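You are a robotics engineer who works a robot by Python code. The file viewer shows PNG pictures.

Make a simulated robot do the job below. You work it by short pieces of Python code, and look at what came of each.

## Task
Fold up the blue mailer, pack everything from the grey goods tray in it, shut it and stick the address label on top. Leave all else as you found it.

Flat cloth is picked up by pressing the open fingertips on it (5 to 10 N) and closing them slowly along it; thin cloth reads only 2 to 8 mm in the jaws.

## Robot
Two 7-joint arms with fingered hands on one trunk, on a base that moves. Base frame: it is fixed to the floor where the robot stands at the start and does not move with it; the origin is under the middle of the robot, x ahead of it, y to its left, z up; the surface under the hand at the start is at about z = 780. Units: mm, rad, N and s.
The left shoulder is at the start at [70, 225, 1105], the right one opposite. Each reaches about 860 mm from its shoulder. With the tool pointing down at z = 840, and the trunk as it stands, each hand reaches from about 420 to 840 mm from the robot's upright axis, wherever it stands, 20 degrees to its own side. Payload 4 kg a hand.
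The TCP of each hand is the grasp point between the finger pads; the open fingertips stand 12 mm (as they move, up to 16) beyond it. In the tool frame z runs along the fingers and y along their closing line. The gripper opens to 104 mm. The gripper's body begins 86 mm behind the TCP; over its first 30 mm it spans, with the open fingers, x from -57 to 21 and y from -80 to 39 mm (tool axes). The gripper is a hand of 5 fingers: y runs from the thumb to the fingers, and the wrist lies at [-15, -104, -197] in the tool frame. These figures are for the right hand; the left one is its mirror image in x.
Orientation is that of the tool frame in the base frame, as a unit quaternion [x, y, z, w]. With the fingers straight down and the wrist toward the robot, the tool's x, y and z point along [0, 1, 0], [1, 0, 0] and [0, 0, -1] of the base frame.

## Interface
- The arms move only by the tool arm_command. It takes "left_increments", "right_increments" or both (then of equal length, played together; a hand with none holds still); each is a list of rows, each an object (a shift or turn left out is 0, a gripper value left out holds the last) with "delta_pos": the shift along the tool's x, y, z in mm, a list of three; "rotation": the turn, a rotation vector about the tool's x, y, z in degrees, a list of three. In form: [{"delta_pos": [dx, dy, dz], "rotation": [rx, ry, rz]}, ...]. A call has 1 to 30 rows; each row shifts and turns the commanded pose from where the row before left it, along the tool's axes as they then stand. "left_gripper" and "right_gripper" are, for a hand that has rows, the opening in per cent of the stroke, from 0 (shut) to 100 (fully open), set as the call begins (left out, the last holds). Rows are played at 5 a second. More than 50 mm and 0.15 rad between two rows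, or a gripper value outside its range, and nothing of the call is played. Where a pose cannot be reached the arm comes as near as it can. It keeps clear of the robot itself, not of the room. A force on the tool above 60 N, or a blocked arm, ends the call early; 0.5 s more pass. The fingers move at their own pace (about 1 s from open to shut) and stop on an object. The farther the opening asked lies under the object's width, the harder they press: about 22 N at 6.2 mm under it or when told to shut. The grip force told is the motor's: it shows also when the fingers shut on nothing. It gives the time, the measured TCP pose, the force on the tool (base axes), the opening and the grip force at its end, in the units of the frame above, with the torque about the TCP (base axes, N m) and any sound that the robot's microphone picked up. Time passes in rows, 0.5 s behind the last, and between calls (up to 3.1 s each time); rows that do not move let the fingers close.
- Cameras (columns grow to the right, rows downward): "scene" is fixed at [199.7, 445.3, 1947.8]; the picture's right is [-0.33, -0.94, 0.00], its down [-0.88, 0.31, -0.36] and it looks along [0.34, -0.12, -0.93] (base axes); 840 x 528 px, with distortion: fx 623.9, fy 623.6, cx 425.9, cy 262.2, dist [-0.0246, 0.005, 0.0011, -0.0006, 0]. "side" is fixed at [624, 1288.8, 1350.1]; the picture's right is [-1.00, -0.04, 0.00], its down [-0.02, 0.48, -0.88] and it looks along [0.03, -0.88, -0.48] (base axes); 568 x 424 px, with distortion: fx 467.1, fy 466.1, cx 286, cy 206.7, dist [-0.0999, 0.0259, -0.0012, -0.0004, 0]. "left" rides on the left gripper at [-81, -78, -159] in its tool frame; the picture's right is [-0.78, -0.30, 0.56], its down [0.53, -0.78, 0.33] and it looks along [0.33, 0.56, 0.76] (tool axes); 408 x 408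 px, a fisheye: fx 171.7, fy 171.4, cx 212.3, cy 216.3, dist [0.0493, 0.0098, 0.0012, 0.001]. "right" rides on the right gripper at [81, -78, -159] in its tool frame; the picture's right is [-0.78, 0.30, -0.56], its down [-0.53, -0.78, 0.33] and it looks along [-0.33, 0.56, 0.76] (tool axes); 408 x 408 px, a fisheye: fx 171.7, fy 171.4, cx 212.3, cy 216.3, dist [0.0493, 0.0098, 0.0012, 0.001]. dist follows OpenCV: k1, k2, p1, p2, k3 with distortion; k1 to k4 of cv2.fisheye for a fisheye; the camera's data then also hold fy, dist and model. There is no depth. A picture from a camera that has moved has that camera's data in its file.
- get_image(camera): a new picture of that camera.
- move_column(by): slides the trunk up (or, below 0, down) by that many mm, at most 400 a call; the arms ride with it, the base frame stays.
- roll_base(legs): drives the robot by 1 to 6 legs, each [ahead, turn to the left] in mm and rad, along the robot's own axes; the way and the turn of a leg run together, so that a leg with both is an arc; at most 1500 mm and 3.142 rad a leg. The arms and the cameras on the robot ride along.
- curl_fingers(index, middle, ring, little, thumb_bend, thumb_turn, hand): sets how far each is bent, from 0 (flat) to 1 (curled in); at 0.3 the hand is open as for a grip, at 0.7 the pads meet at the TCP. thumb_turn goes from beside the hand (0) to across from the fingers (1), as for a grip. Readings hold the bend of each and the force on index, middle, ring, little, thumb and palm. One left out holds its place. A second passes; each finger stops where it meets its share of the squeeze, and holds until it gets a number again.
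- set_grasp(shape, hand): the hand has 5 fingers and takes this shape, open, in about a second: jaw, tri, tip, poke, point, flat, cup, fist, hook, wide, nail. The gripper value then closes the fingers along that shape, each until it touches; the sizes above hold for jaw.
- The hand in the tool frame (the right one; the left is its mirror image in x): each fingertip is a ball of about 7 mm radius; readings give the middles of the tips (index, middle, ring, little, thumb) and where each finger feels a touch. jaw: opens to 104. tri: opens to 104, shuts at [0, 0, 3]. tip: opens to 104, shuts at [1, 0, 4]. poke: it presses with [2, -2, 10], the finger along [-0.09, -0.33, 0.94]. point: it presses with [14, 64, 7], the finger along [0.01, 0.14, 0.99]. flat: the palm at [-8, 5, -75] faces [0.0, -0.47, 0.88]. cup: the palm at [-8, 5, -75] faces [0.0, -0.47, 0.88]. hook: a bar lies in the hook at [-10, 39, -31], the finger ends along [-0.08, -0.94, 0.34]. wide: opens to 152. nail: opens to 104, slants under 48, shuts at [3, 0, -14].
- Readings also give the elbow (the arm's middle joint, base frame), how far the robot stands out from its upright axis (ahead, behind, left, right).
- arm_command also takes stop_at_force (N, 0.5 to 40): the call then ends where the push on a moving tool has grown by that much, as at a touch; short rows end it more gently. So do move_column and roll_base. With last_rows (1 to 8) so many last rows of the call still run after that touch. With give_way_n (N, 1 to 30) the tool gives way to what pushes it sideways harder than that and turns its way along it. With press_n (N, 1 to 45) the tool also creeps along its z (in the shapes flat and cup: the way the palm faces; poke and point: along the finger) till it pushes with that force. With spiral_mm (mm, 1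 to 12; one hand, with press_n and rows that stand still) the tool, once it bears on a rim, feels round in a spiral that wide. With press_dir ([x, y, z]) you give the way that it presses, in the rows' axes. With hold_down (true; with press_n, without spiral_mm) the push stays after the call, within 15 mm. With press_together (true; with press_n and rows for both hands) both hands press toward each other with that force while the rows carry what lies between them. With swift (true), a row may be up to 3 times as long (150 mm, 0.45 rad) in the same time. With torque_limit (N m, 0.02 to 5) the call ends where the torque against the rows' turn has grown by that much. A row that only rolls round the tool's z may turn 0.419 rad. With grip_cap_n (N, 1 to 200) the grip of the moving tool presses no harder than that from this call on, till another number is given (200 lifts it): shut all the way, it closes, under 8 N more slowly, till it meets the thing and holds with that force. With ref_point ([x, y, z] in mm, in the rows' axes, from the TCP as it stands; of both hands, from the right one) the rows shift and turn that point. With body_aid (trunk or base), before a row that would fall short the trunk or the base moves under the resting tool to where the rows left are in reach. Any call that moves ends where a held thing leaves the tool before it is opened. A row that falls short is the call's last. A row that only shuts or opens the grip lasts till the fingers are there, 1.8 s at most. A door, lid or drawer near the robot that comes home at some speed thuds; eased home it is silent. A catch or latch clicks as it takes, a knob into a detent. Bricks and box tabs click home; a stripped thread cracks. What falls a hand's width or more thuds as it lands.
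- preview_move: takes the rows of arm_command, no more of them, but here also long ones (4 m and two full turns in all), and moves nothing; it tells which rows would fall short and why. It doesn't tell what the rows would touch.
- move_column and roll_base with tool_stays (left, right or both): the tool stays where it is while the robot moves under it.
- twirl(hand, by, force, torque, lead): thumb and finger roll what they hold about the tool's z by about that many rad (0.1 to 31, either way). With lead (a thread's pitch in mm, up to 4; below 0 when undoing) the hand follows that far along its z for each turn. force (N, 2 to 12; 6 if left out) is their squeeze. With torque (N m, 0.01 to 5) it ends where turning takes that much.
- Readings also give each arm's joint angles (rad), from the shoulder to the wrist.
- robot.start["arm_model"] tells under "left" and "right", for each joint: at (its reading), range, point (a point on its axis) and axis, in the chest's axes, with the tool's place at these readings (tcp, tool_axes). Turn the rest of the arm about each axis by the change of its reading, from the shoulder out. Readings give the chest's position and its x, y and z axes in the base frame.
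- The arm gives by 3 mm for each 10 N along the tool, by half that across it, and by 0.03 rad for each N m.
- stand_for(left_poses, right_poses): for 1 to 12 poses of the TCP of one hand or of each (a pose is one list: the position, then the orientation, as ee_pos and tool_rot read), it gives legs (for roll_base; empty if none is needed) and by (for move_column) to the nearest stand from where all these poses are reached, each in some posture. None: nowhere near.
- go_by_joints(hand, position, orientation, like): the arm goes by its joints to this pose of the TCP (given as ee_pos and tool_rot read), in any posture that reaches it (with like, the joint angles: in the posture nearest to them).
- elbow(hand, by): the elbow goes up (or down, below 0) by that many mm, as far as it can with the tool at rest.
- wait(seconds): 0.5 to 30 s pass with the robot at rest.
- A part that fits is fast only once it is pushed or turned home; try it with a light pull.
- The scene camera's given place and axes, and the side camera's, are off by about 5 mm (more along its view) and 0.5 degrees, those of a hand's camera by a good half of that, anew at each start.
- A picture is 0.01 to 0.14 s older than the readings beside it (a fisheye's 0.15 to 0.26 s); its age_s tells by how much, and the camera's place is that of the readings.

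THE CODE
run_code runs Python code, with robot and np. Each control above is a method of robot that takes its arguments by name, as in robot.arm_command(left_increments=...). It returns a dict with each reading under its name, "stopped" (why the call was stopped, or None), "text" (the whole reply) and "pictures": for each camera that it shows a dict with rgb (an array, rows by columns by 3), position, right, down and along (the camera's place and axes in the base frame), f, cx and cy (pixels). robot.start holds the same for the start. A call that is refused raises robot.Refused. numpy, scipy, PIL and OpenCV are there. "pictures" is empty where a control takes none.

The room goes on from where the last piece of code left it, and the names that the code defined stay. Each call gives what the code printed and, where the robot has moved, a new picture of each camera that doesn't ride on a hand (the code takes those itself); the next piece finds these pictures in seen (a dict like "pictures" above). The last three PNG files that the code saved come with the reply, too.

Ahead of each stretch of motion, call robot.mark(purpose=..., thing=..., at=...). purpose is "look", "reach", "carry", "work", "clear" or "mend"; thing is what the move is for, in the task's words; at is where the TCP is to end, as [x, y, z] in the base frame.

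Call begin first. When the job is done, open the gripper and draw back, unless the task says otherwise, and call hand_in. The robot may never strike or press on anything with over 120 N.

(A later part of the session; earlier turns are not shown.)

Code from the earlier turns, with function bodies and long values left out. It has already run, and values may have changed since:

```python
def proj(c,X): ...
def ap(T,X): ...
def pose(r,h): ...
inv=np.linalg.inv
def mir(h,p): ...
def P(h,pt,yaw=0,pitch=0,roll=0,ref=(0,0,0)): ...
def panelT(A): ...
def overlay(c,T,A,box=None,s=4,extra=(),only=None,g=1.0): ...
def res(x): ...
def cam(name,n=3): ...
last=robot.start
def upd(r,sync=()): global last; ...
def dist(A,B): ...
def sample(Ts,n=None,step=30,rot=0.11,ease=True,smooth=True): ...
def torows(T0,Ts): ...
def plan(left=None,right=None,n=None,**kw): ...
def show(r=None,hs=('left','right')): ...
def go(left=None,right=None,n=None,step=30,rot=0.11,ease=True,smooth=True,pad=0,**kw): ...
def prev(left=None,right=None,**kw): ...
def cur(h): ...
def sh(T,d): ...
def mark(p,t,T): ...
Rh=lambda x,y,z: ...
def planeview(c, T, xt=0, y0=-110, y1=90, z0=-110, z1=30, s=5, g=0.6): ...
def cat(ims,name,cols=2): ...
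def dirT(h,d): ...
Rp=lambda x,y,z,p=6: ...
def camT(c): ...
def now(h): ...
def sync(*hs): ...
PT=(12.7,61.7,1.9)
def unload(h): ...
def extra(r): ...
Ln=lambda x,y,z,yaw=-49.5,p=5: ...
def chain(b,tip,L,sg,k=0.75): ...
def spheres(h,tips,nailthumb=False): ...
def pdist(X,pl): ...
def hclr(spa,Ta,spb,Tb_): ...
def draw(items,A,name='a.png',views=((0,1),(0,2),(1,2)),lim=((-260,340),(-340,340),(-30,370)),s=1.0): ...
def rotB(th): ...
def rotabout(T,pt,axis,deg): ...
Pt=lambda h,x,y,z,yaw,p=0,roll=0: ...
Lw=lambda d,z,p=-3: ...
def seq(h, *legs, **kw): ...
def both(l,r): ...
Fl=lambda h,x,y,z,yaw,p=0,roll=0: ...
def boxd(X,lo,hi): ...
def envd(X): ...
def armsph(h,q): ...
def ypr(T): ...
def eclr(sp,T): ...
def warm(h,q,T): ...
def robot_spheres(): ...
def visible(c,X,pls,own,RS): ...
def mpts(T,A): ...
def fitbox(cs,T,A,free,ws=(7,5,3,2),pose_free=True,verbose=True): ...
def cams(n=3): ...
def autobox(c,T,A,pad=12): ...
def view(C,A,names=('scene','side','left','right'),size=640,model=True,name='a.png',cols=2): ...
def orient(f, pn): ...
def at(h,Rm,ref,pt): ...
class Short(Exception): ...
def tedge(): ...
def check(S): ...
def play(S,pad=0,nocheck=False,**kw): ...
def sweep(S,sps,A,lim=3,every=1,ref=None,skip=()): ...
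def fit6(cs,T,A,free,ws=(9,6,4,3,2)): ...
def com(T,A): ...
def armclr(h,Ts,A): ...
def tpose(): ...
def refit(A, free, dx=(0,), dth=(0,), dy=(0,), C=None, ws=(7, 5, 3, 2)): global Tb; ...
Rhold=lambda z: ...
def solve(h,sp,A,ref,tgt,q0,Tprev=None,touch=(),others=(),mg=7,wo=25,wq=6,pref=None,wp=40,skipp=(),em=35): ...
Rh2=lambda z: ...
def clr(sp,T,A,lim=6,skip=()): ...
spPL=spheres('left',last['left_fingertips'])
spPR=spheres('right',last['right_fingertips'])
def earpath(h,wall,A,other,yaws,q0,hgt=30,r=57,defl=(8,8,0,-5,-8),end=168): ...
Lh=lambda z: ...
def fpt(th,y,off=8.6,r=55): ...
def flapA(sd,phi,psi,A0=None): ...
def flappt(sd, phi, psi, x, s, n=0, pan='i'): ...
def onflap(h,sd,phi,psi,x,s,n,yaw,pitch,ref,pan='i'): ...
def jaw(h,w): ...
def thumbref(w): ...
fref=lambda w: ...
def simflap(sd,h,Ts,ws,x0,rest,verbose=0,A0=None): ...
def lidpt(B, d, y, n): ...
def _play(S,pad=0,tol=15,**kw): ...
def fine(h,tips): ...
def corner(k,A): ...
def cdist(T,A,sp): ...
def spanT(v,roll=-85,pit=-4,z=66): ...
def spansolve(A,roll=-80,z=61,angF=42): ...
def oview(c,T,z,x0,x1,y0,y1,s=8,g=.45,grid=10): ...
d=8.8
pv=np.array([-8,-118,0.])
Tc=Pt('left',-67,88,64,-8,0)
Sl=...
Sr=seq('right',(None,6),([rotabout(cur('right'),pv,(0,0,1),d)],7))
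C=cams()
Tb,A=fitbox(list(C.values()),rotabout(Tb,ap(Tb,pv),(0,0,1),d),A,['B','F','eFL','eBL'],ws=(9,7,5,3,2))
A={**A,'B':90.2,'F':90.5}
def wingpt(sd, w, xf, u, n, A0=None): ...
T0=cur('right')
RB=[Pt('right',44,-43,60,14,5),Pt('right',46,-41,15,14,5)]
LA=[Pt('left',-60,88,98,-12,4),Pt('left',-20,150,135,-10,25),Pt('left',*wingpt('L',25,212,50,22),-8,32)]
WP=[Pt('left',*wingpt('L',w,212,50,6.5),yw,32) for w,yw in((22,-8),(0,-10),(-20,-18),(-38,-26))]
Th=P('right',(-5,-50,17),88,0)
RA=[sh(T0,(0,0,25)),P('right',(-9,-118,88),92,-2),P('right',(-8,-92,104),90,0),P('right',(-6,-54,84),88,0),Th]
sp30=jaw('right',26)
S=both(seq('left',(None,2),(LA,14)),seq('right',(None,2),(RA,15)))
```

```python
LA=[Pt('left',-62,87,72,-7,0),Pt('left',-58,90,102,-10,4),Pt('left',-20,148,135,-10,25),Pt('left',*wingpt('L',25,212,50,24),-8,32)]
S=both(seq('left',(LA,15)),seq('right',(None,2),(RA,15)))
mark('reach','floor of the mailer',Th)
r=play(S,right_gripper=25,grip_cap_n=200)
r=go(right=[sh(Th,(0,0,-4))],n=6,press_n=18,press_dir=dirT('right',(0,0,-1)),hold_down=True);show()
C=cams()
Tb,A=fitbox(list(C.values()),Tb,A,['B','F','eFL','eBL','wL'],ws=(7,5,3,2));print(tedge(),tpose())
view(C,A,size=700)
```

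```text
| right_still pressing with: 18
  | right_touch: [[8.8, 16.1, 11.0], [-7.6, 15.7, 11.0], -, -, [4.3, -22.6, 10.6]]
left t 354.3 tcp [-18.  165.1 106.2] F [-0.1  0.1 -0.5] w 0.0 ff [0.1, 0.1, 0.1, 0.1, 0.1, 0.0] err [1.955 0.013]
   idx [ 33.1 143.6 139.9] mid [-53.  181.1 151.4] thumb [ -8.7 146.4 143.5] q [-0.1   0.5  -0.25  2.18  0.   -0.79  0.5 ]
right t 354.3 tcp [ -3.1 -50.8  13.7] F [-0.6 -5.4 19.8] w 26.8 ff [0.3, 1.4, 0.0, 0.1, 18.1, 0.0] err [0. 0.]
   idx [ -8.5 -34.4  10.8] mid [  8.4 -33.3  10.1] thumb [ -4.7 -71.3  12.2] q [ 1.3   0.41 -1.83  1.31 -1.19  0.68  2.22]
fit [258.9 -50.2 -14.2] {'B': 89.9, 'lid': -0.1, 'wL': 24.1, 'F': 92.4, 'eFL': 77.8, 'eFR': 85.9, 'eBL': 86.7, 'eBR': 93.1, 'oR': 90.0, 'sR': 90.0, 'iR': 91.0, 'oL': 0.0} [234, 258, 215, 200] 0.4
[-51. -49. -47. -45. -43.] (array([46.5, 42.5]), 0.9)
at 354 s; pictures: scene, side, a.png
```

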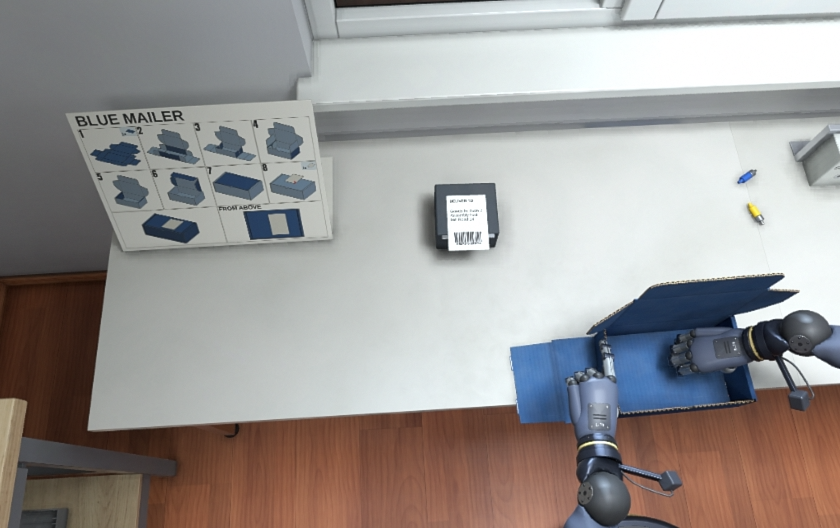

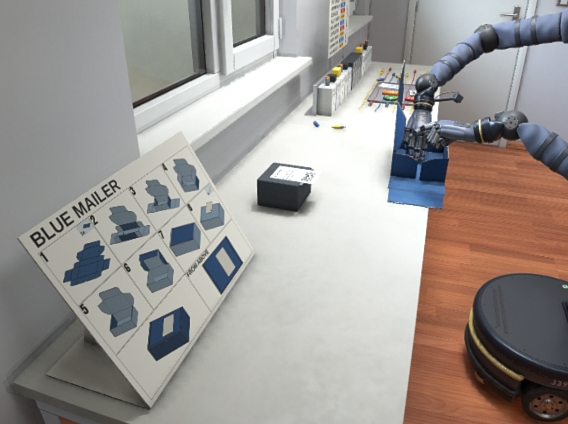

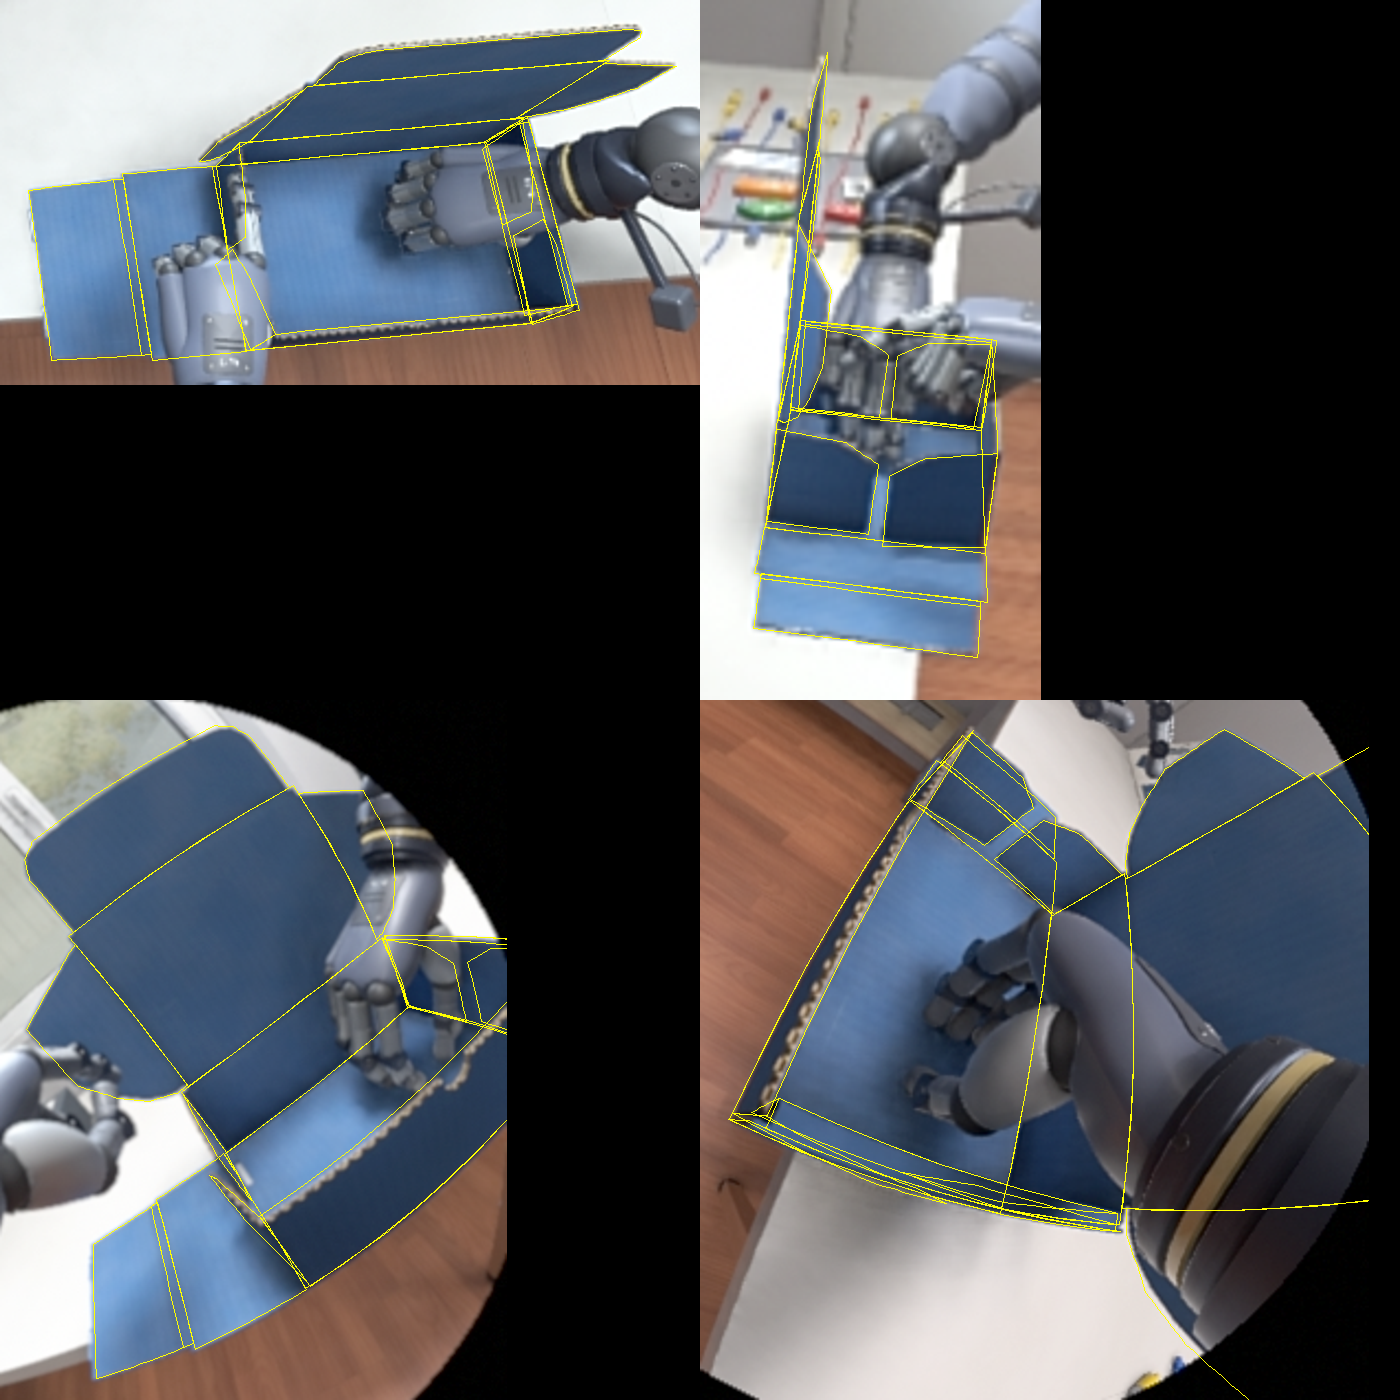

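```python
A={**A,'B':90,'F':90.5}
WP=[Pt('left',*wingpt('L',w,212,50,6.5),yw,32) for w,yw in((22,-8),(0,-10),(-18,-16))]
mark('work','left lid wing of the mailer',WP[-1])
r=go(left=WP,n=8,pad=2);show()
C=cams()
T3,A3=fitbox(list(C.values()),Tb,{**A,'wL':-10,'B':88},['B','F','lid','wL'],ws=(9,7,5,3,2))
view(C,A3,size=700)
```

```text
| left_mean force: [-1.05, 0.45, 0.0]
  | left_touch: [[-11.6, 70.2, 5.1], -, -, -, -]
  | right_mean force: [-1.87, -3.67, 17.98]
  | right_still pressing with: 18
  | right_touch: [[9.2, 17.1, 11.2], -, -, -, [5.0, -23.9, 10.9]]
left t 357.6 tcp [ 39.5 187.1 105.6] F [-1.3  0.5  0.6] w 96.0 ff [0.8, 0.0, 0.1, 0.1, 0.0, 0.0] err [0.892 0.007]
   idx [ 86.9 158.5 139.3] mid [  6.8 207.6 150.9] thumb [ 45.9 167.1 142.8] q [ 0.1   0.68 -0.32  1.97  0.31 -0.62  0.41]
right t 357.6 tcp [ -2.9 -50.1  14.1] F [-0.2 -2.9 17.7] w 27.7 ff [0.7, 0.0, 0.0, 0.0, 17.3, 0.0] err [0.412 0.005]
   idx [ -7.8 -32.9  11.6] mid [  9.2 -32.   10.9] thumb [ -4.7 -70.6  12.6] q [ 1.3   0.41 -1.83  1.31 -1.18  0.68  2.22]
fit [258.8 -49.8 -14.4] {'B': 85.0, 'lid': -2.8, 'wL': -2.9, 'F': 91.6, 'eFL': 77.8, 'eFR': 85.9, 'eBL': 86.7, 'eBR': 93.1, 'oR': 90.0, 'sR': 90.0, 'iR': 91.0, 'oL': 0.0} [256, 283, 183, 196] 0.41
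at 358 s; pictures: scene, side, a.png
```

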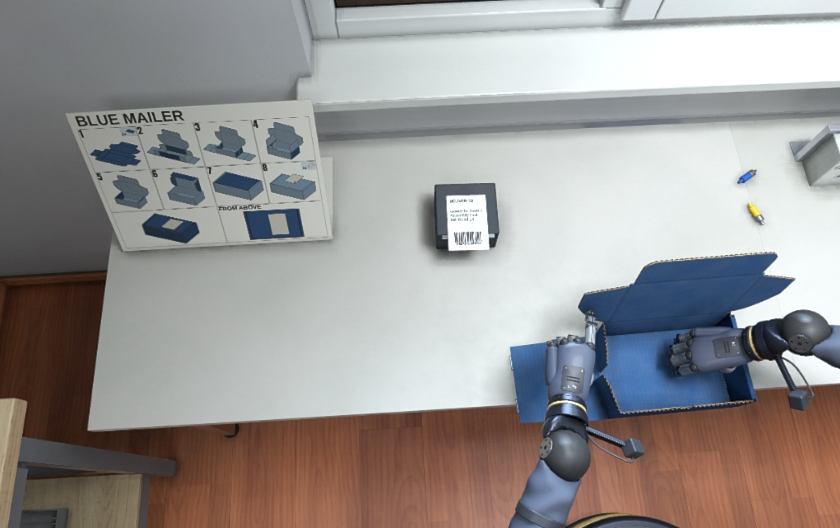

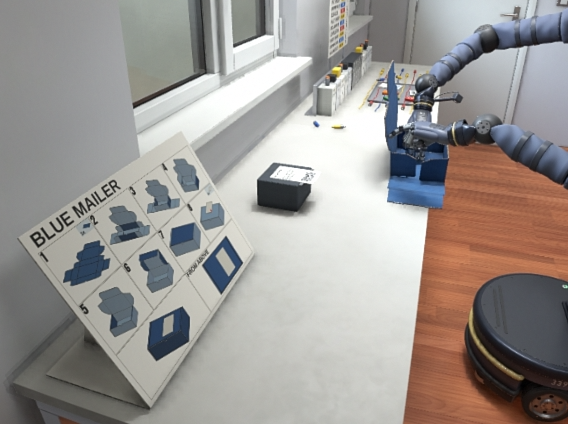

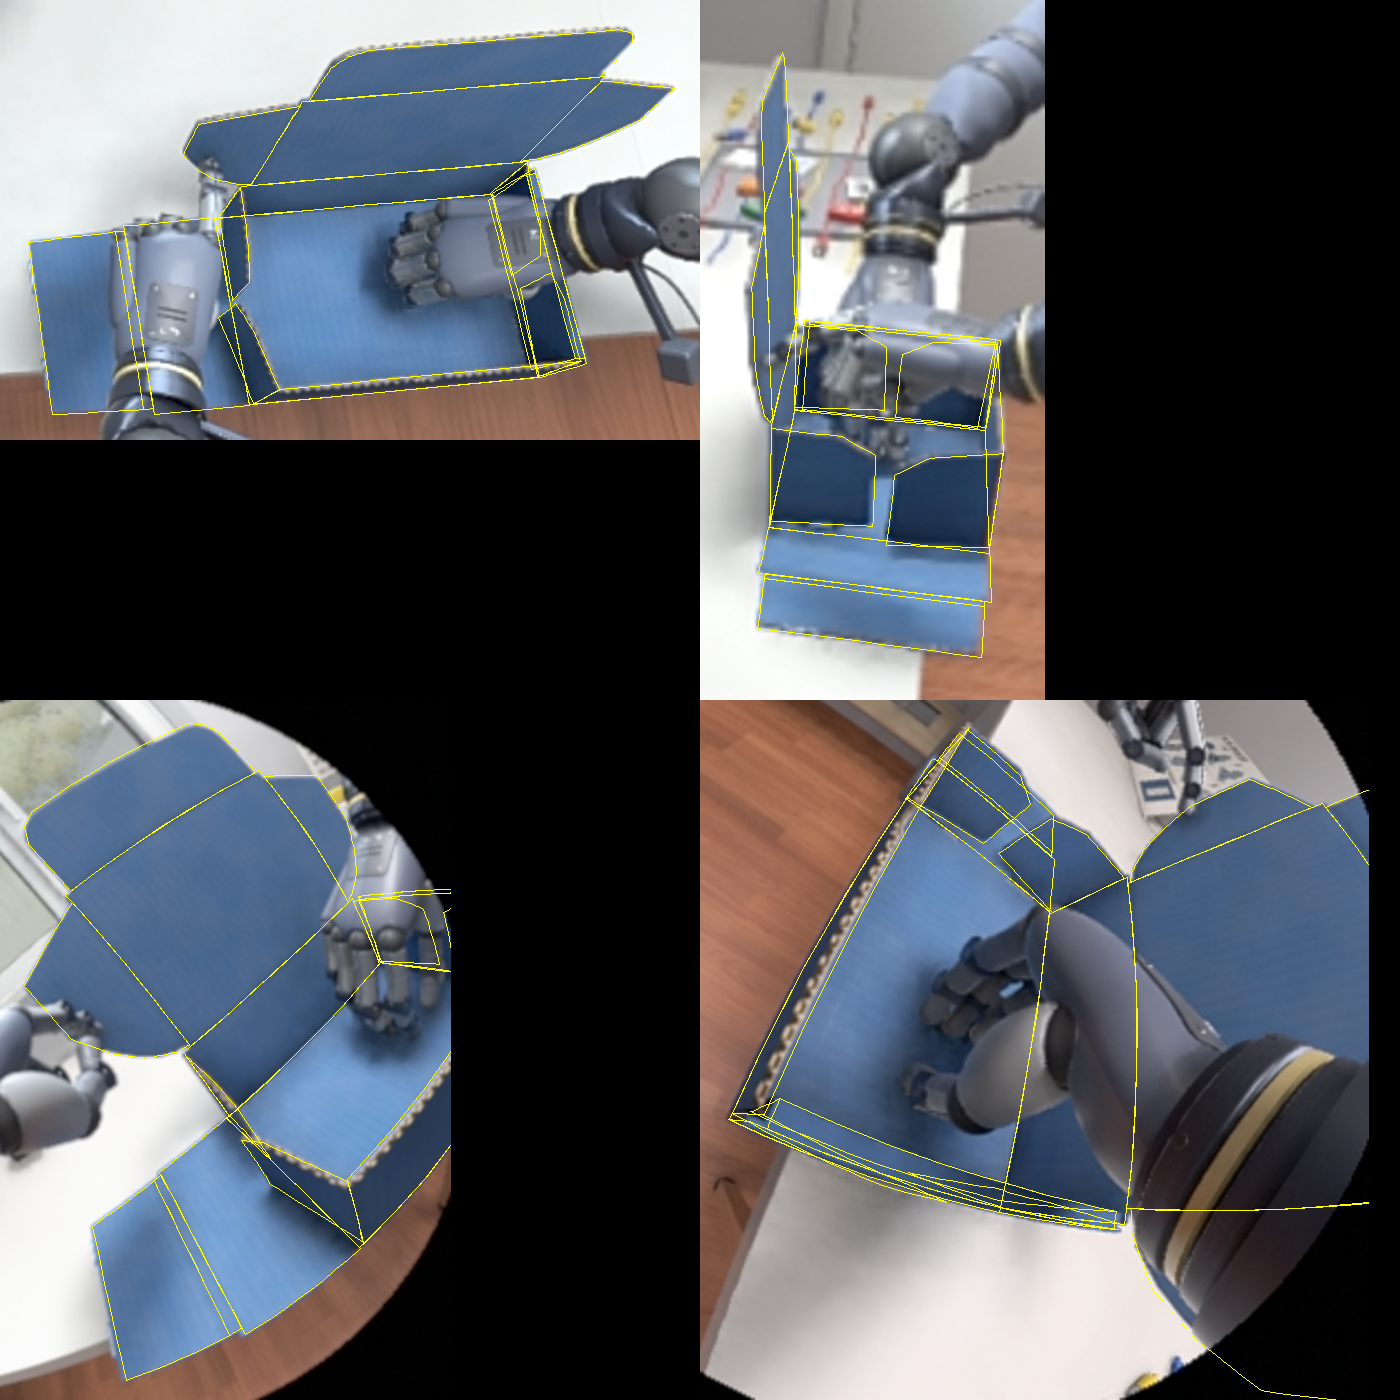

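```python
Aw={**A3,'B':84.7,'lid':-4}
WP=[Pt('left',*wingpt('L',w,212,50,6.5,Aw),yw,32) for w,yw in((-15,-20),(-30,-25))]
r=go(left=WP,n=6,pad=2);show()
C=cams()
T3,A3=fitbox(list(C.values()),Tb,{**Aw,'wL':-28},['B','F','lid','wL'],ws=(9,7,5,3,2))
view(C,A3,size=700)
```

```text
| left_mean force: [-1.53, 1.0, 0.49]
  | left_touch: [[-10.0, 68.7, 4.8], -, -, -, -]
  | right_mean force: [0.55, -1.99, 16.49]
  | right_still pressing with: 18
  | right_touch: [[9.8, 18.0, 10.6], [-6.7, 16.0, 11.6], -, -, [4.4, -19.8, 10.2]]
left t 359.7 tcp [ 70.3 192.2  99.7] F [-0.6  0.3  0.9] w 96.0 ff [1.6, 0.1, 0.0, 0.0, 0.1, 0.0] err [1.437 0.008]
   idx [112.2 156.3 133.3] mid [ 41.1 217.6 144.9] thumb [ 73.5 171.5 137. ] q [ 0.31  0.84 -0.55  1.78  0.65 -0.41  0.25]
right t 359.7 tcp [ -2.8 -49.   14.8] F [ 1.  -1.7 17.5] w 25.3 ff [4.3, 1.5, 0.0, 0.1, 11.5, 0.0] err [1.517 0.008]
   idx [ -7.6 -31.8  12.4] mid [  8.7 -32.4  10.4] thumb [ -4.2 -65.1  13.1] q [ 1.3   0.41 -1.82  1.31 -1.18  0.67  2.22]
fit [260.4 -49.5 -14.8] {'B': 85.6, 'lid': -5.9, 'wL': -26.0, 'F': 91.5, 'eFL': 77.8, 'eFR': 85.9, 'eBL': 86.7, 'eBR': 93.1, 'oR': 90.0, 'sR': 90.0, 'iR': 91.0, 'oL': 0.0} [269, 235, 169, 215] 0.32
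at 360 s; pictures: scene, side, a.png
```

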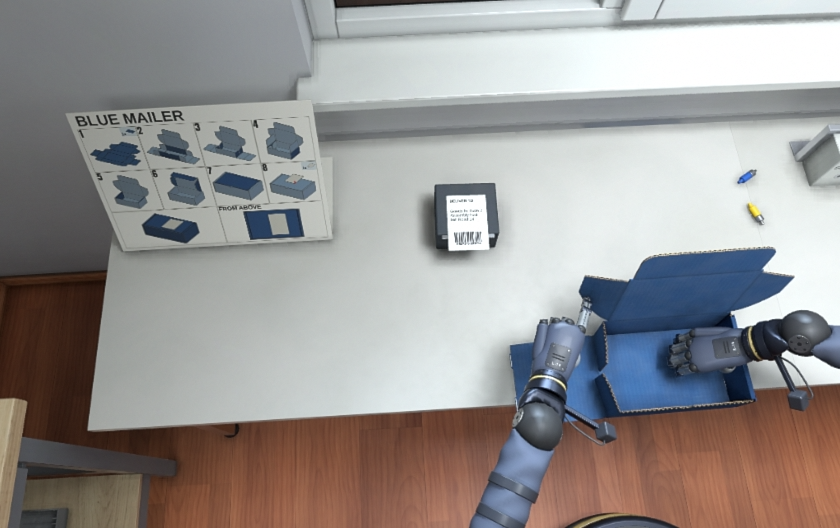

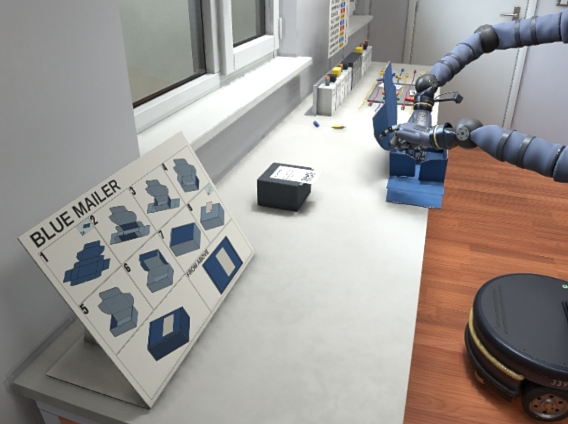

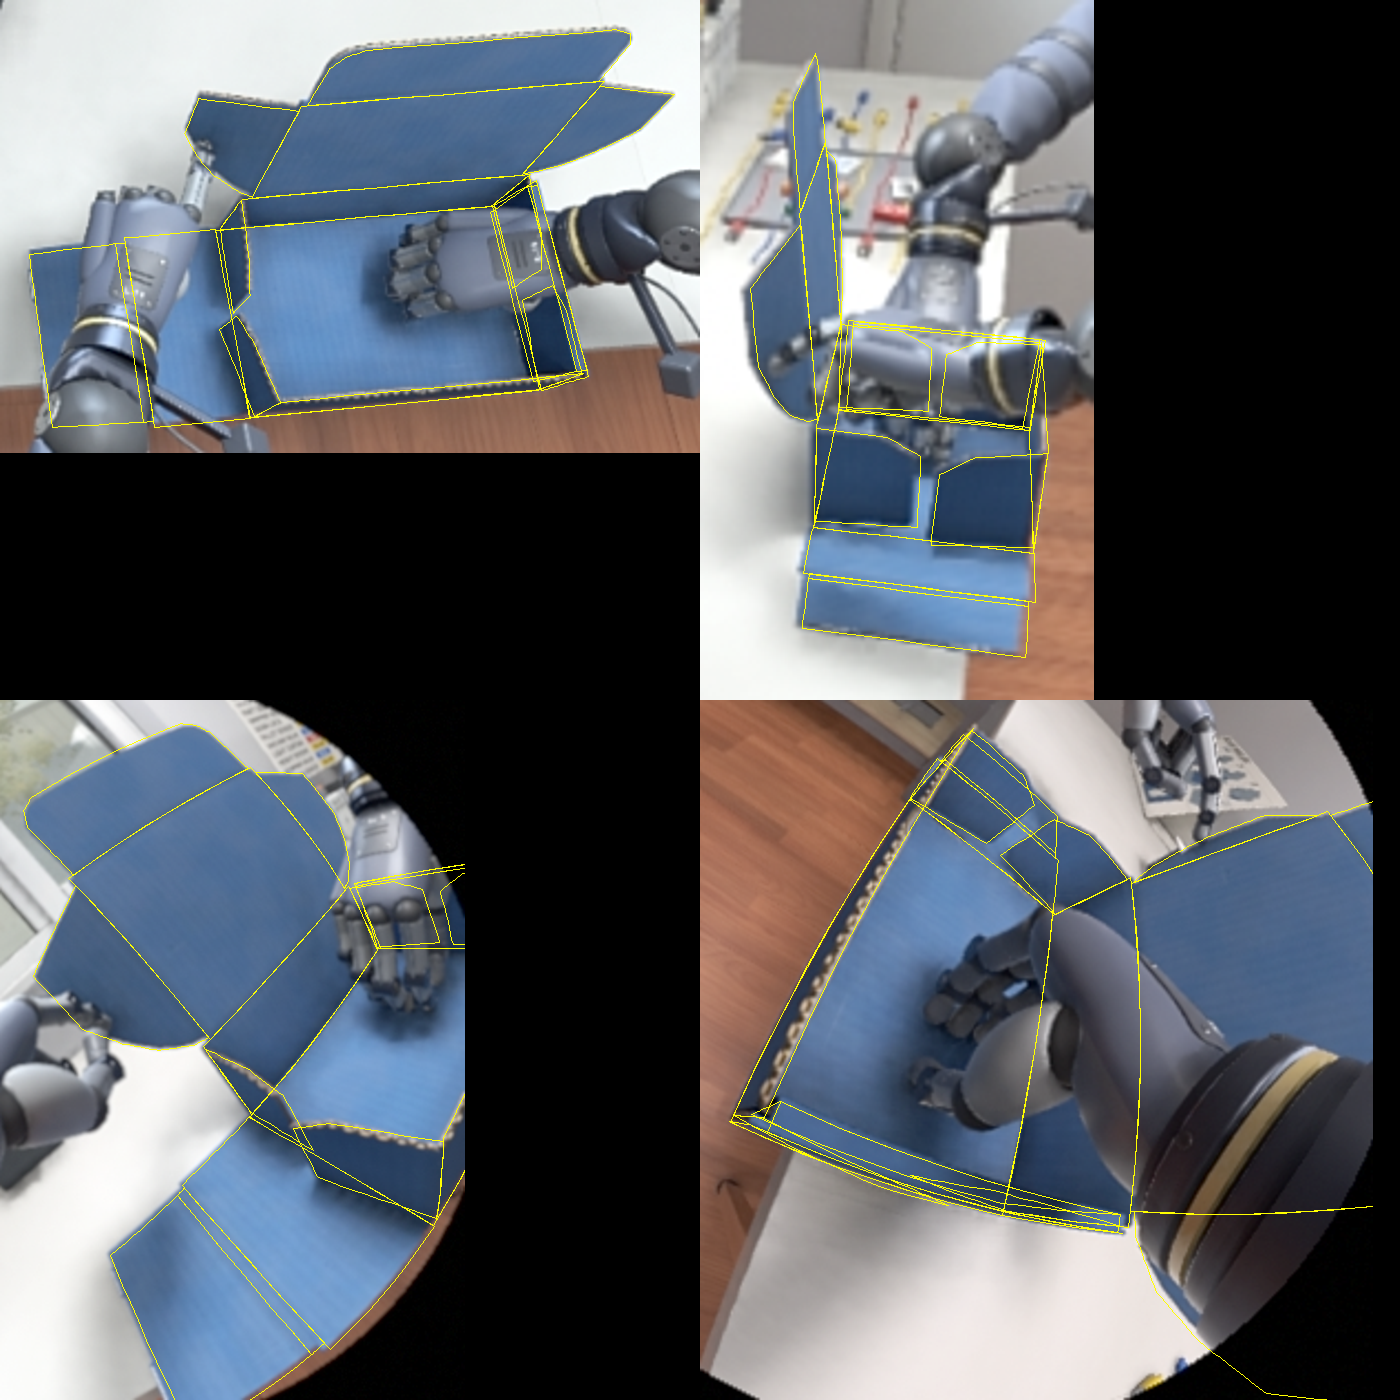

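```python
Tb=T3;Aw={**A3,'B':85.5,'lid':-6}
WP=[Pt('left',*wingpt('L',w,212,50,6.5,Aw),yw,32) for w,yw in((-40,-30),(-53,-37))]
print([clr(spPL,T,{**Aw,'wL':w},8) for T,w in zip(WP,(-38,-50))])
r=go(left=WP,n=5,pad=3);show(hs=('left',))
C=cams()
T3,A3=fitbox(list(C.values()),Tb,{**Aw,'wL':-48},['B','F','lid','wL'],ws=(9,7,5,3,2))
Bk=[Pt('left',*wingpt('L',-25,212,52,8,Aw),-30,32),Pt('left',*wingpt('L',5,212,58,12,Aw),-26,34),Pt('left',30,195,128,-28,40)]
r=go(left=Bk,n=8);show(hs=('left',))
C=cams()
T3,A3=fitbox(list(C.values()),Tb,{**Aw,'wL':3,'lid':0},['B','F','lid','wL','eFL','eBL'],ws=(12,9,7,5,3,2))
view(C,A3,size=700)
```

```text
[{'idx3/wL': -3.2}, {'idx3/wL': -4.3}]
  | left_mean force: [-1.64, 1.84, -0.29]
  | left_touch: [[-18.5, 68.8, 4.9], -, -, -, -]
  | right_mean force: [1.91, -1.38, 18.61]
  | right_still pressing with: 18
  | right_touch: [[8.6, 17.5, 11.3], [-6.2, 15.8, 11.3], -, -, [4.2, -21.2, 11.5]]
left t 362.2 tcp [ 94.5 189.   95.9] F [-1.1  2.1 -1.3] w 0.1 ff [2.5, 0.0, 0.0, 0.0, 0.0, 0.1] err [1.55  0.006]
   idx [129.6 145.4 130.6] mid [ 71.1 219.8 141.1] thumb [ 93.2 168.  133.1] q [ 0.53  0.86 -0.72  1.55  1.58 -0.36 -0.65]
fit [263.5 -51.2 -16.2] {'B': 86.3, 'lid': -7.3, 'wL': -45.2, 'F': 91.0, 'eFL': 77.8, 'eFR': 85.9, 'eBL': 86.7, 'eBR': 93.1, 'oR': 90.0, 'sR': 90.0, 'iR': 91.0, 'oL': 0.0} [305, 194, 181, 202] 0.3
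  | right_still pressing with: 18
  | right_touch: [[8.4, 17.4, 12.7], [-5.6, 17.9, 11.9], -, -, [4.3, -20.4, 11.2]]
left t 364.4 tcp [ -5.7 227.6  89.5] F [-0.3 -0.4  0.4] w 0.1 ff [0.0, 0.0, 0.0, 0.0, 0.0, 0.0] err [1.812 0.008]
   idx [ 30.3 192.3 130. ] mid [-38.7 257.  129.3] thumb [ -8.  209.2 128. ] q [-0.05  1.02 -0.39  1.89  0.81 -0.04  0.09]
fit [263.4 -51.2 -16.2] {'B': 86.3, 'lid': -2.9, 'wL': -18.0, 'F': 91.1, 'eFL': 77.5, 'eFR': 85.9, 'eBL': 85.3, 'eBR': 93.1, 'oR': 90.0, 'sR': 90.0, 'iR': 91.0, 'oL': 0.0} [304, 283, 227, 197] 0.3
at 364 s; pictures: scene, side, a.png
```

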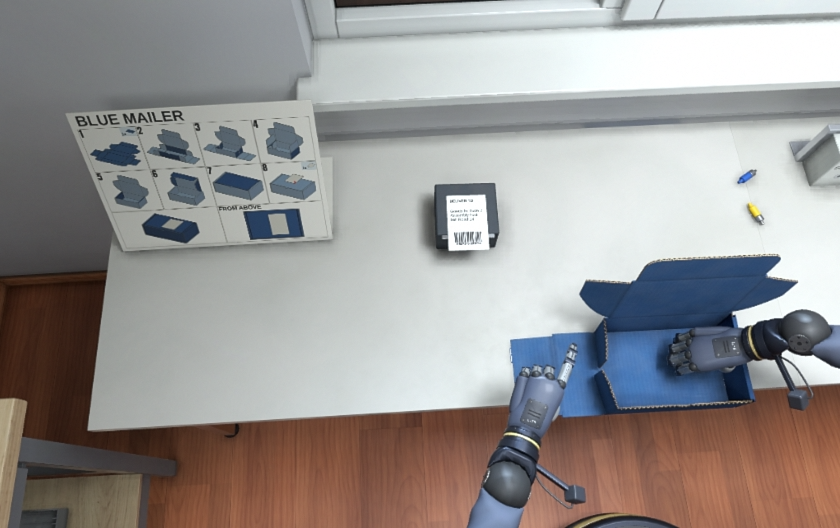

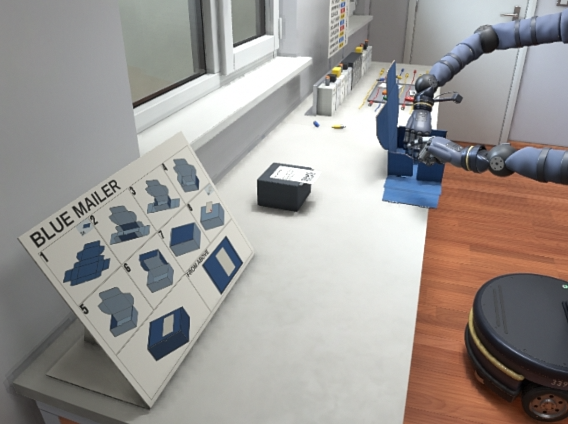

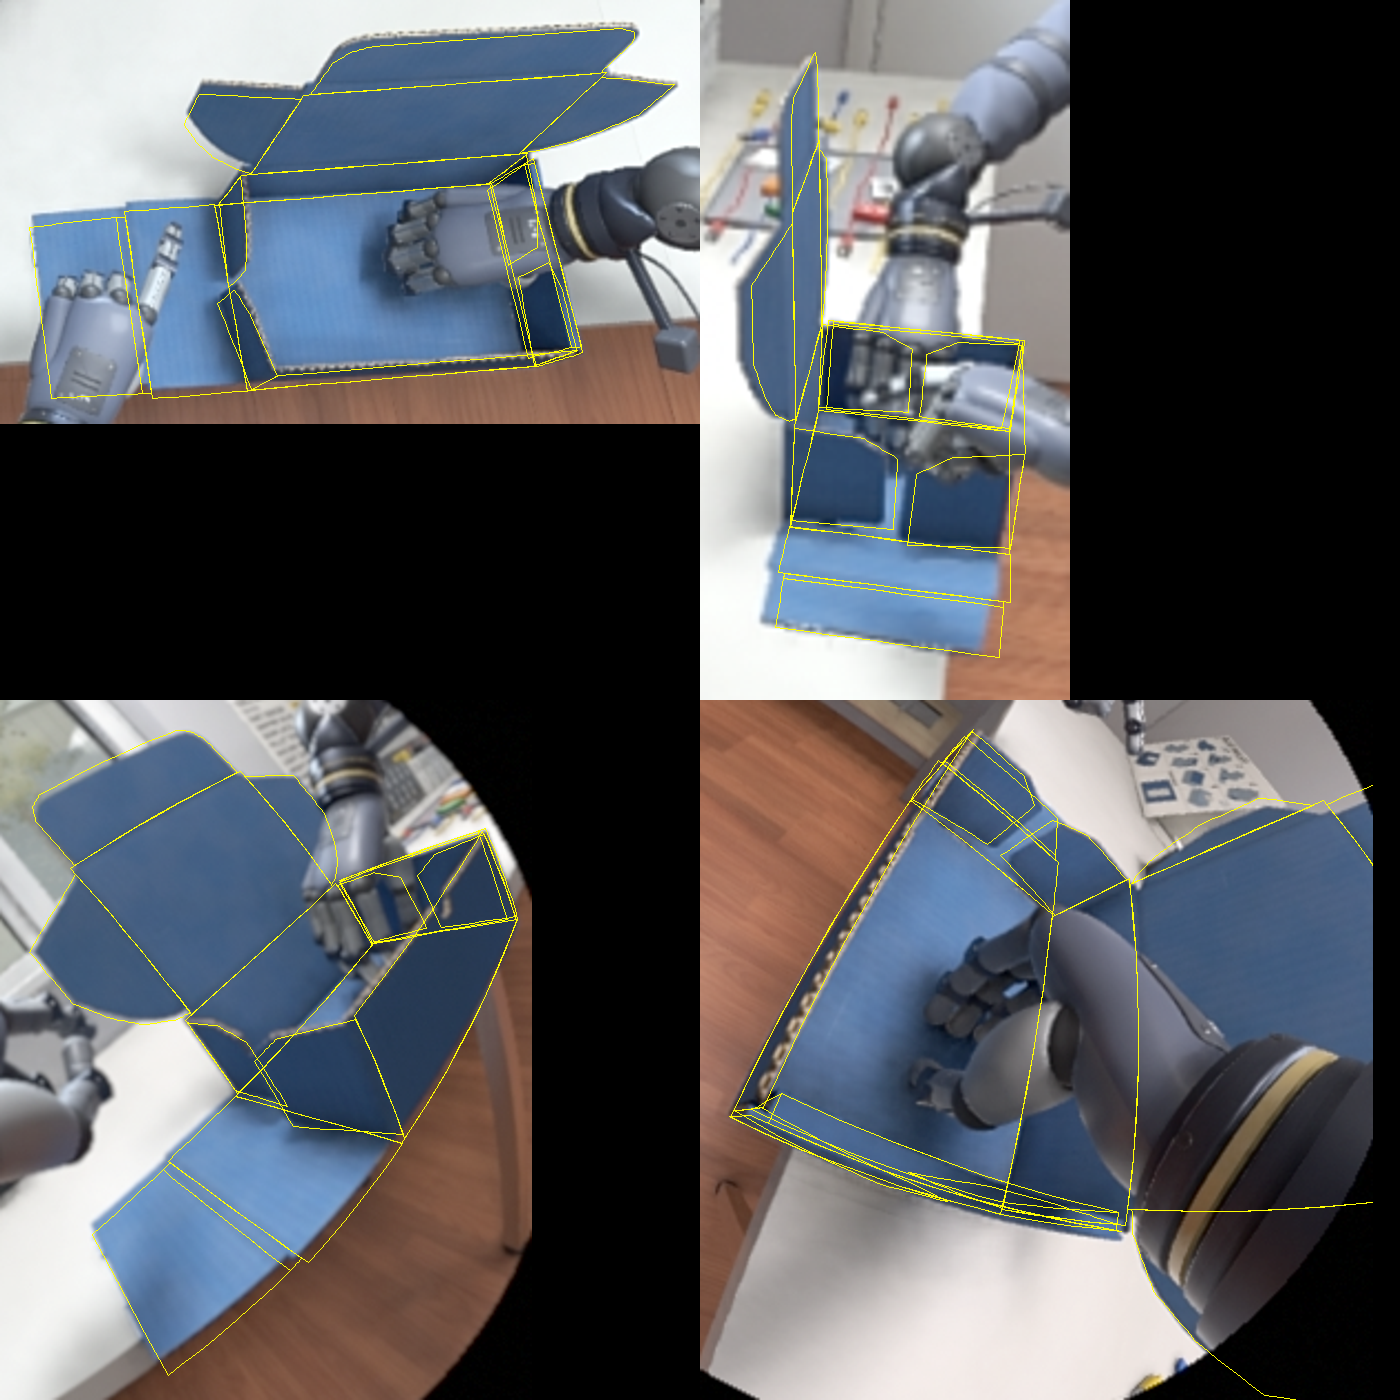

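```python
Tb=T3;A=dict(A3);print(tedge(),tpose())
spJL=jaw('left',40);th=thumbref(40);spRh=spheres('right',last['right_fingertips']);TR=inv(Tb)@pose(last,'right')
Tsh=P('left',(-122,292,22),-38,68)
Tin=P('left',(-67,264,-17),-38,73,0,th)
LIFT=[(0,-66,264,-38),(6,-65,264,-40),(14,-59,263,-48),(24,-54,262,-57),(36,-50,262,-66),(48,-46,261,-73),(60,-42,260,-80),(74,-38,259,-86),(85,-35,258,-90)]
TL=[onflap('left','L',ph,0,x,s,9,yw,73+ph/86*3,th) for ph,x,s,yw in LIFT]
print(eclr(jaw('left',104),Tsh),clr(jaw('left',104),Tsh,A,20),eclr(spJL,Tin),clr(spJL,Tin,A,8))
for (ph,*_),T in zip(LIFT,TL):print(ph,T[:3,3].round(),ypr(T),clr(spJL,T,flapA('L',ph,0),6),eclr(spJL,T),hclr(spJL,T,spRh,TR))
Tmid=P('left',(-75,275,70),-33,55)
S=plan(left=[Tmid,Tsh]);sweep(S,{'left':spPL},A,8);print(len(S['left']))
TB=[P('left',flappt('L',ph,ps,-35,266),-90,p,0,(0,-5,3)) for ph,ps,p in((78,24,-16),(52,70,-24),(35,104,-28))]
print(check(plan(left=[Tmid,Tsh,Tin]+TL+TB)))
q=np.array(last['left_joint angles'])
for Ti in sample([cur('left'),Tmid,Tsh,Tin]+TL+TB,20):
    q=warm('left',q,Ti);print(q.round(2),end=' ')
```

```text
[-46. -49. -51. -54. -56.] (array([51.1, 42.7]), -1.1)
(70, 'th3') {} (1, 'th3') {}
0 [-61. 261.  21.] [-38.  73.   0.] {'th2/iL': 5.6, 'th3/iL': 0.2} (0, 'th3') (245, 'idx3', 'mid1')
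6 [-61. 258.  35.] [-40.  69.   5.] {'th2/iL': 4.4, 'th3/iL': 0.2} (2, 'th3') (239, 'idx3', 'mid1')
14 [-55. 251.  54.] [-49.  63.   9.] {'th2/iL': -0.7, 'th3/iL': -0.1} (20, 'th3') (229, 'idx3', 'mid1')
24 [-51. 238.  75.] [-59.  53.  13.] {'th2/iL': -1.3, 'th3/iL': -0.3} (44, 'th3') (216, 'idx3', 'mid1')
36 [-48. 220.  98.] [-70.  41.  14.] {'th2/iL': -1.0, 'th3/iL': 0.0} (70, 'th3') (199, 'idx3', 'mid1')
48 [-44. 197. 115.] [-78.  28.  13.] {'th2/iL': -0.8, 'th3/iL': 0.2} (92, 'th3') (173, 'mid2', 'palm')
60 [-41. 172. 128.] [-85.  15.   9.] {'th2/iL': -0.7, 'th3/iL': 0.3} (110, 'th3') (143, 'mid2', 'palm')
74 [-37. 139. 136.] [-89.   2.   4.] {'th2/iL': -0.6, 'th3/iL': 0.4} (125, 'th3') (107, 'ring2', 'palm')
85 [-34. 113. 136.] [-90.  -9.   0.] {'th2/iL': -0.5, 'th3/iL': 0.5} (120, 'mid3') (77, 'ring2', 'palm')
6
(True, 'every row is in reach')
[-0.09  1.12 -0.45  1.87  0.84  0.17  0.1 ] [-0.11  1.19 -0.53  1.82  0.81  0.38  0.15] [-0.14  1.21 -0.59  1.74  0.75  0.59  0.21] [-0.16  1.18 -0.64  1.62  0.67  0.82  0.26] [-0.14  1.08 -0.7   1.41  0.56  1.09  0.31] [-0.04  0.95 -0.74  1.24  0.47  1.22  0.37] [ 0.09  0.84 -0.76  1.13  0.42  1.21  0.41] [ 0.12  0.98 -0.79  1.29  0.35  1.09  0.41] [ 0.25  1.08 -0.87  1.37  0.19  1.    0.53] [ 0.43  1.16 -0.98  1.47 -0.02  0.9   0.73] [ 0.67  1.2  -1.12  1.57 -0.31  0.81  1.02] [ 0.92  1.19 -1.28  1.66 -0.65  0.79  1.39] [ 1.13  1.11 -1.41  1.7  -0.93  0.84  1.74] [ 1.29  1.   -1.51  1.71 -1.14  0.92  2.02] [ 1.39  0.88 -1.58  1.69 -1.27  1.01  2.22] [ 1.45  0.78 -1.63  1.67 -1.34  1.09  2.34] [ 1.5   0.75 -1.67  1.68 -1.4   1.16  2.42] [ 1.51  0.72 -1.71  1.67 -1.47  1.19  2.46] [ 1.5   0.69 -1.75  1.65 -1.52  1.19  2.49] [ 1.48  0.66 -1.78  1.63 -1.56  1.19  2.51]
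at 364 s; pictures: scene, side
```

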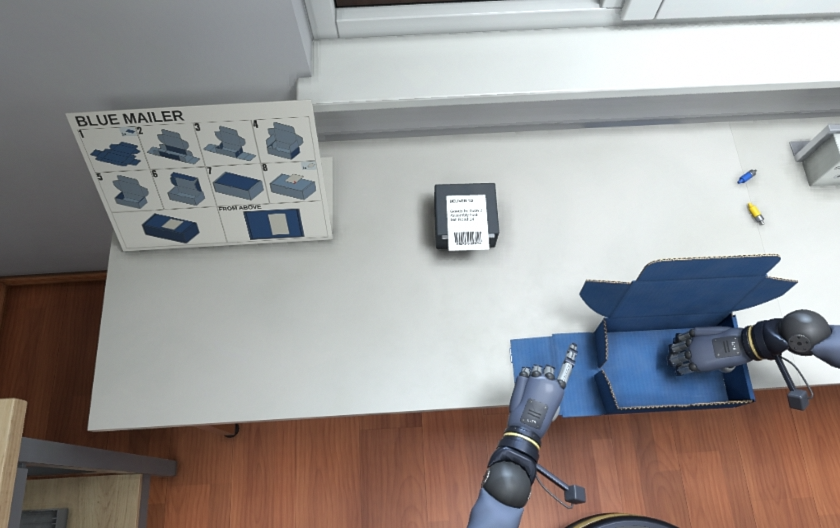

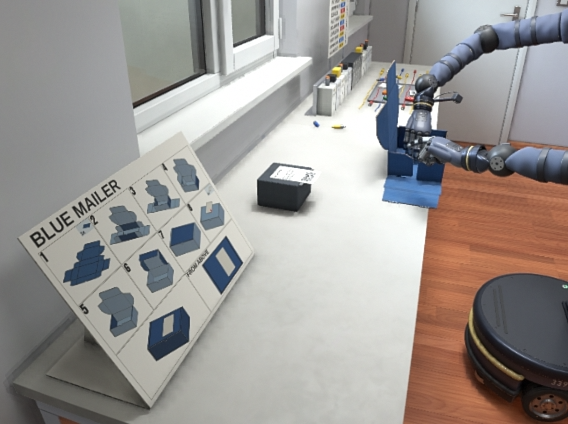

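```python
mark('reach','left side flap of the mailer',Tin)
go(left=[Tmid,Tsh],n=8);upd(robot.set_grasp(shape='jaw',hand='left'))
r=go(left=[sh(Tin,(-6,4,0))],n=6,left_gripper=38.5);show();print(last['left_fingertips'])
C=cams()
Tb,A=fitbox(list(C.values()),Tb,A,['B','F','lid','wL','eFL','eBL'],ws=(5,3,2));print(tedge())
c=C['left'];tp=ap(pose(last,'left'),last['left_fingertips']);p0=proj(c,tp[4:])[0];bx=(int(p0[0]-60),int(p0[1]-60),int(p0[0]+60),int(p0[1]+60))
a=overlay(c,Tb,A,bx,7,g=.6,extra=tp,only=['iL','oL'])
c=C['scene'];p0=proj(c,tp[4:])[0];bx=(int(p0[0]-35),int(p0[1]-35),int(p0[0]+35),int(p0[1]+35))
cat([a,overlay(c,Tb,A,bx,12,g=.6,extra=tp,only=['iL','oL'])],'a.png',2)
```

```text
| right_still pressing with: 18
  | right_touch: [[9.0, 17.8, 11.7], [-5.3, 17.0, 11.2], -, -, [5.0, -20.3, 11.3]]
  | right_still pressing with: 18
  | right_touch: [[9.3, 18.1, 12.3], [-6.0, 17.6, 12.0], -, -, [3.6, -19.9, 11.3]]
left t 370.3 tcp [-67.1 265.7  12.7] F [-1.1 -0.3 -0.4] w 38.4 ff [0.0, 0.0, 0.0, 0.0, 0.1, 0.0] err [1.986 0.008]
   idx [-61.2 254.7  37.9] mid [-50.4 267.9  36.9] thumb [-71.4 269.4 -13.9] q [ 0.08  0.83 -0.75  1.1   0.41  1.24  0.43]
right t 370.3 tcp [ -2.3 -47.2  14.4] F [ 1.4 -1.2 19.2] w 24.6 ff [5.5, 1.3, 0.0, 0.0, 12.1, 0.1] err [4.705 0.013]
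   idx [ -7.8 -30.1  12. ] mid [  8.7 -28.4  10.6] thumb [ -4.8 -65.6  12.1] q [ 1.3   0.41 -1.82  1.31 -1.18  0.67  2.21]
[[-5.3, 27.4, 3.6], [11.8, 26.7, 4.3], [28.0, 27.6, 0.0], [42.5, 29.4, -12.1], [0.4, -27.1, 2.2]]
fit [263.3 -51.1 -16.2] {'B': 86.1, 'lid': -2.7, 'wL': -17.8, 'F': 91.3, 'eFL': 77.3, 'eFR': 85.9, 'eBL': 85.8, 'eBR': 93.1, 'oR': 90.0, 'sR': 90.0, 'iR': 91.0, 'oL': 0.0} [308, 331, 180, 193] 0.31
[-45. -49. -51. -54. -57.]
at 370 s; pictures: scene, side, a.png
```

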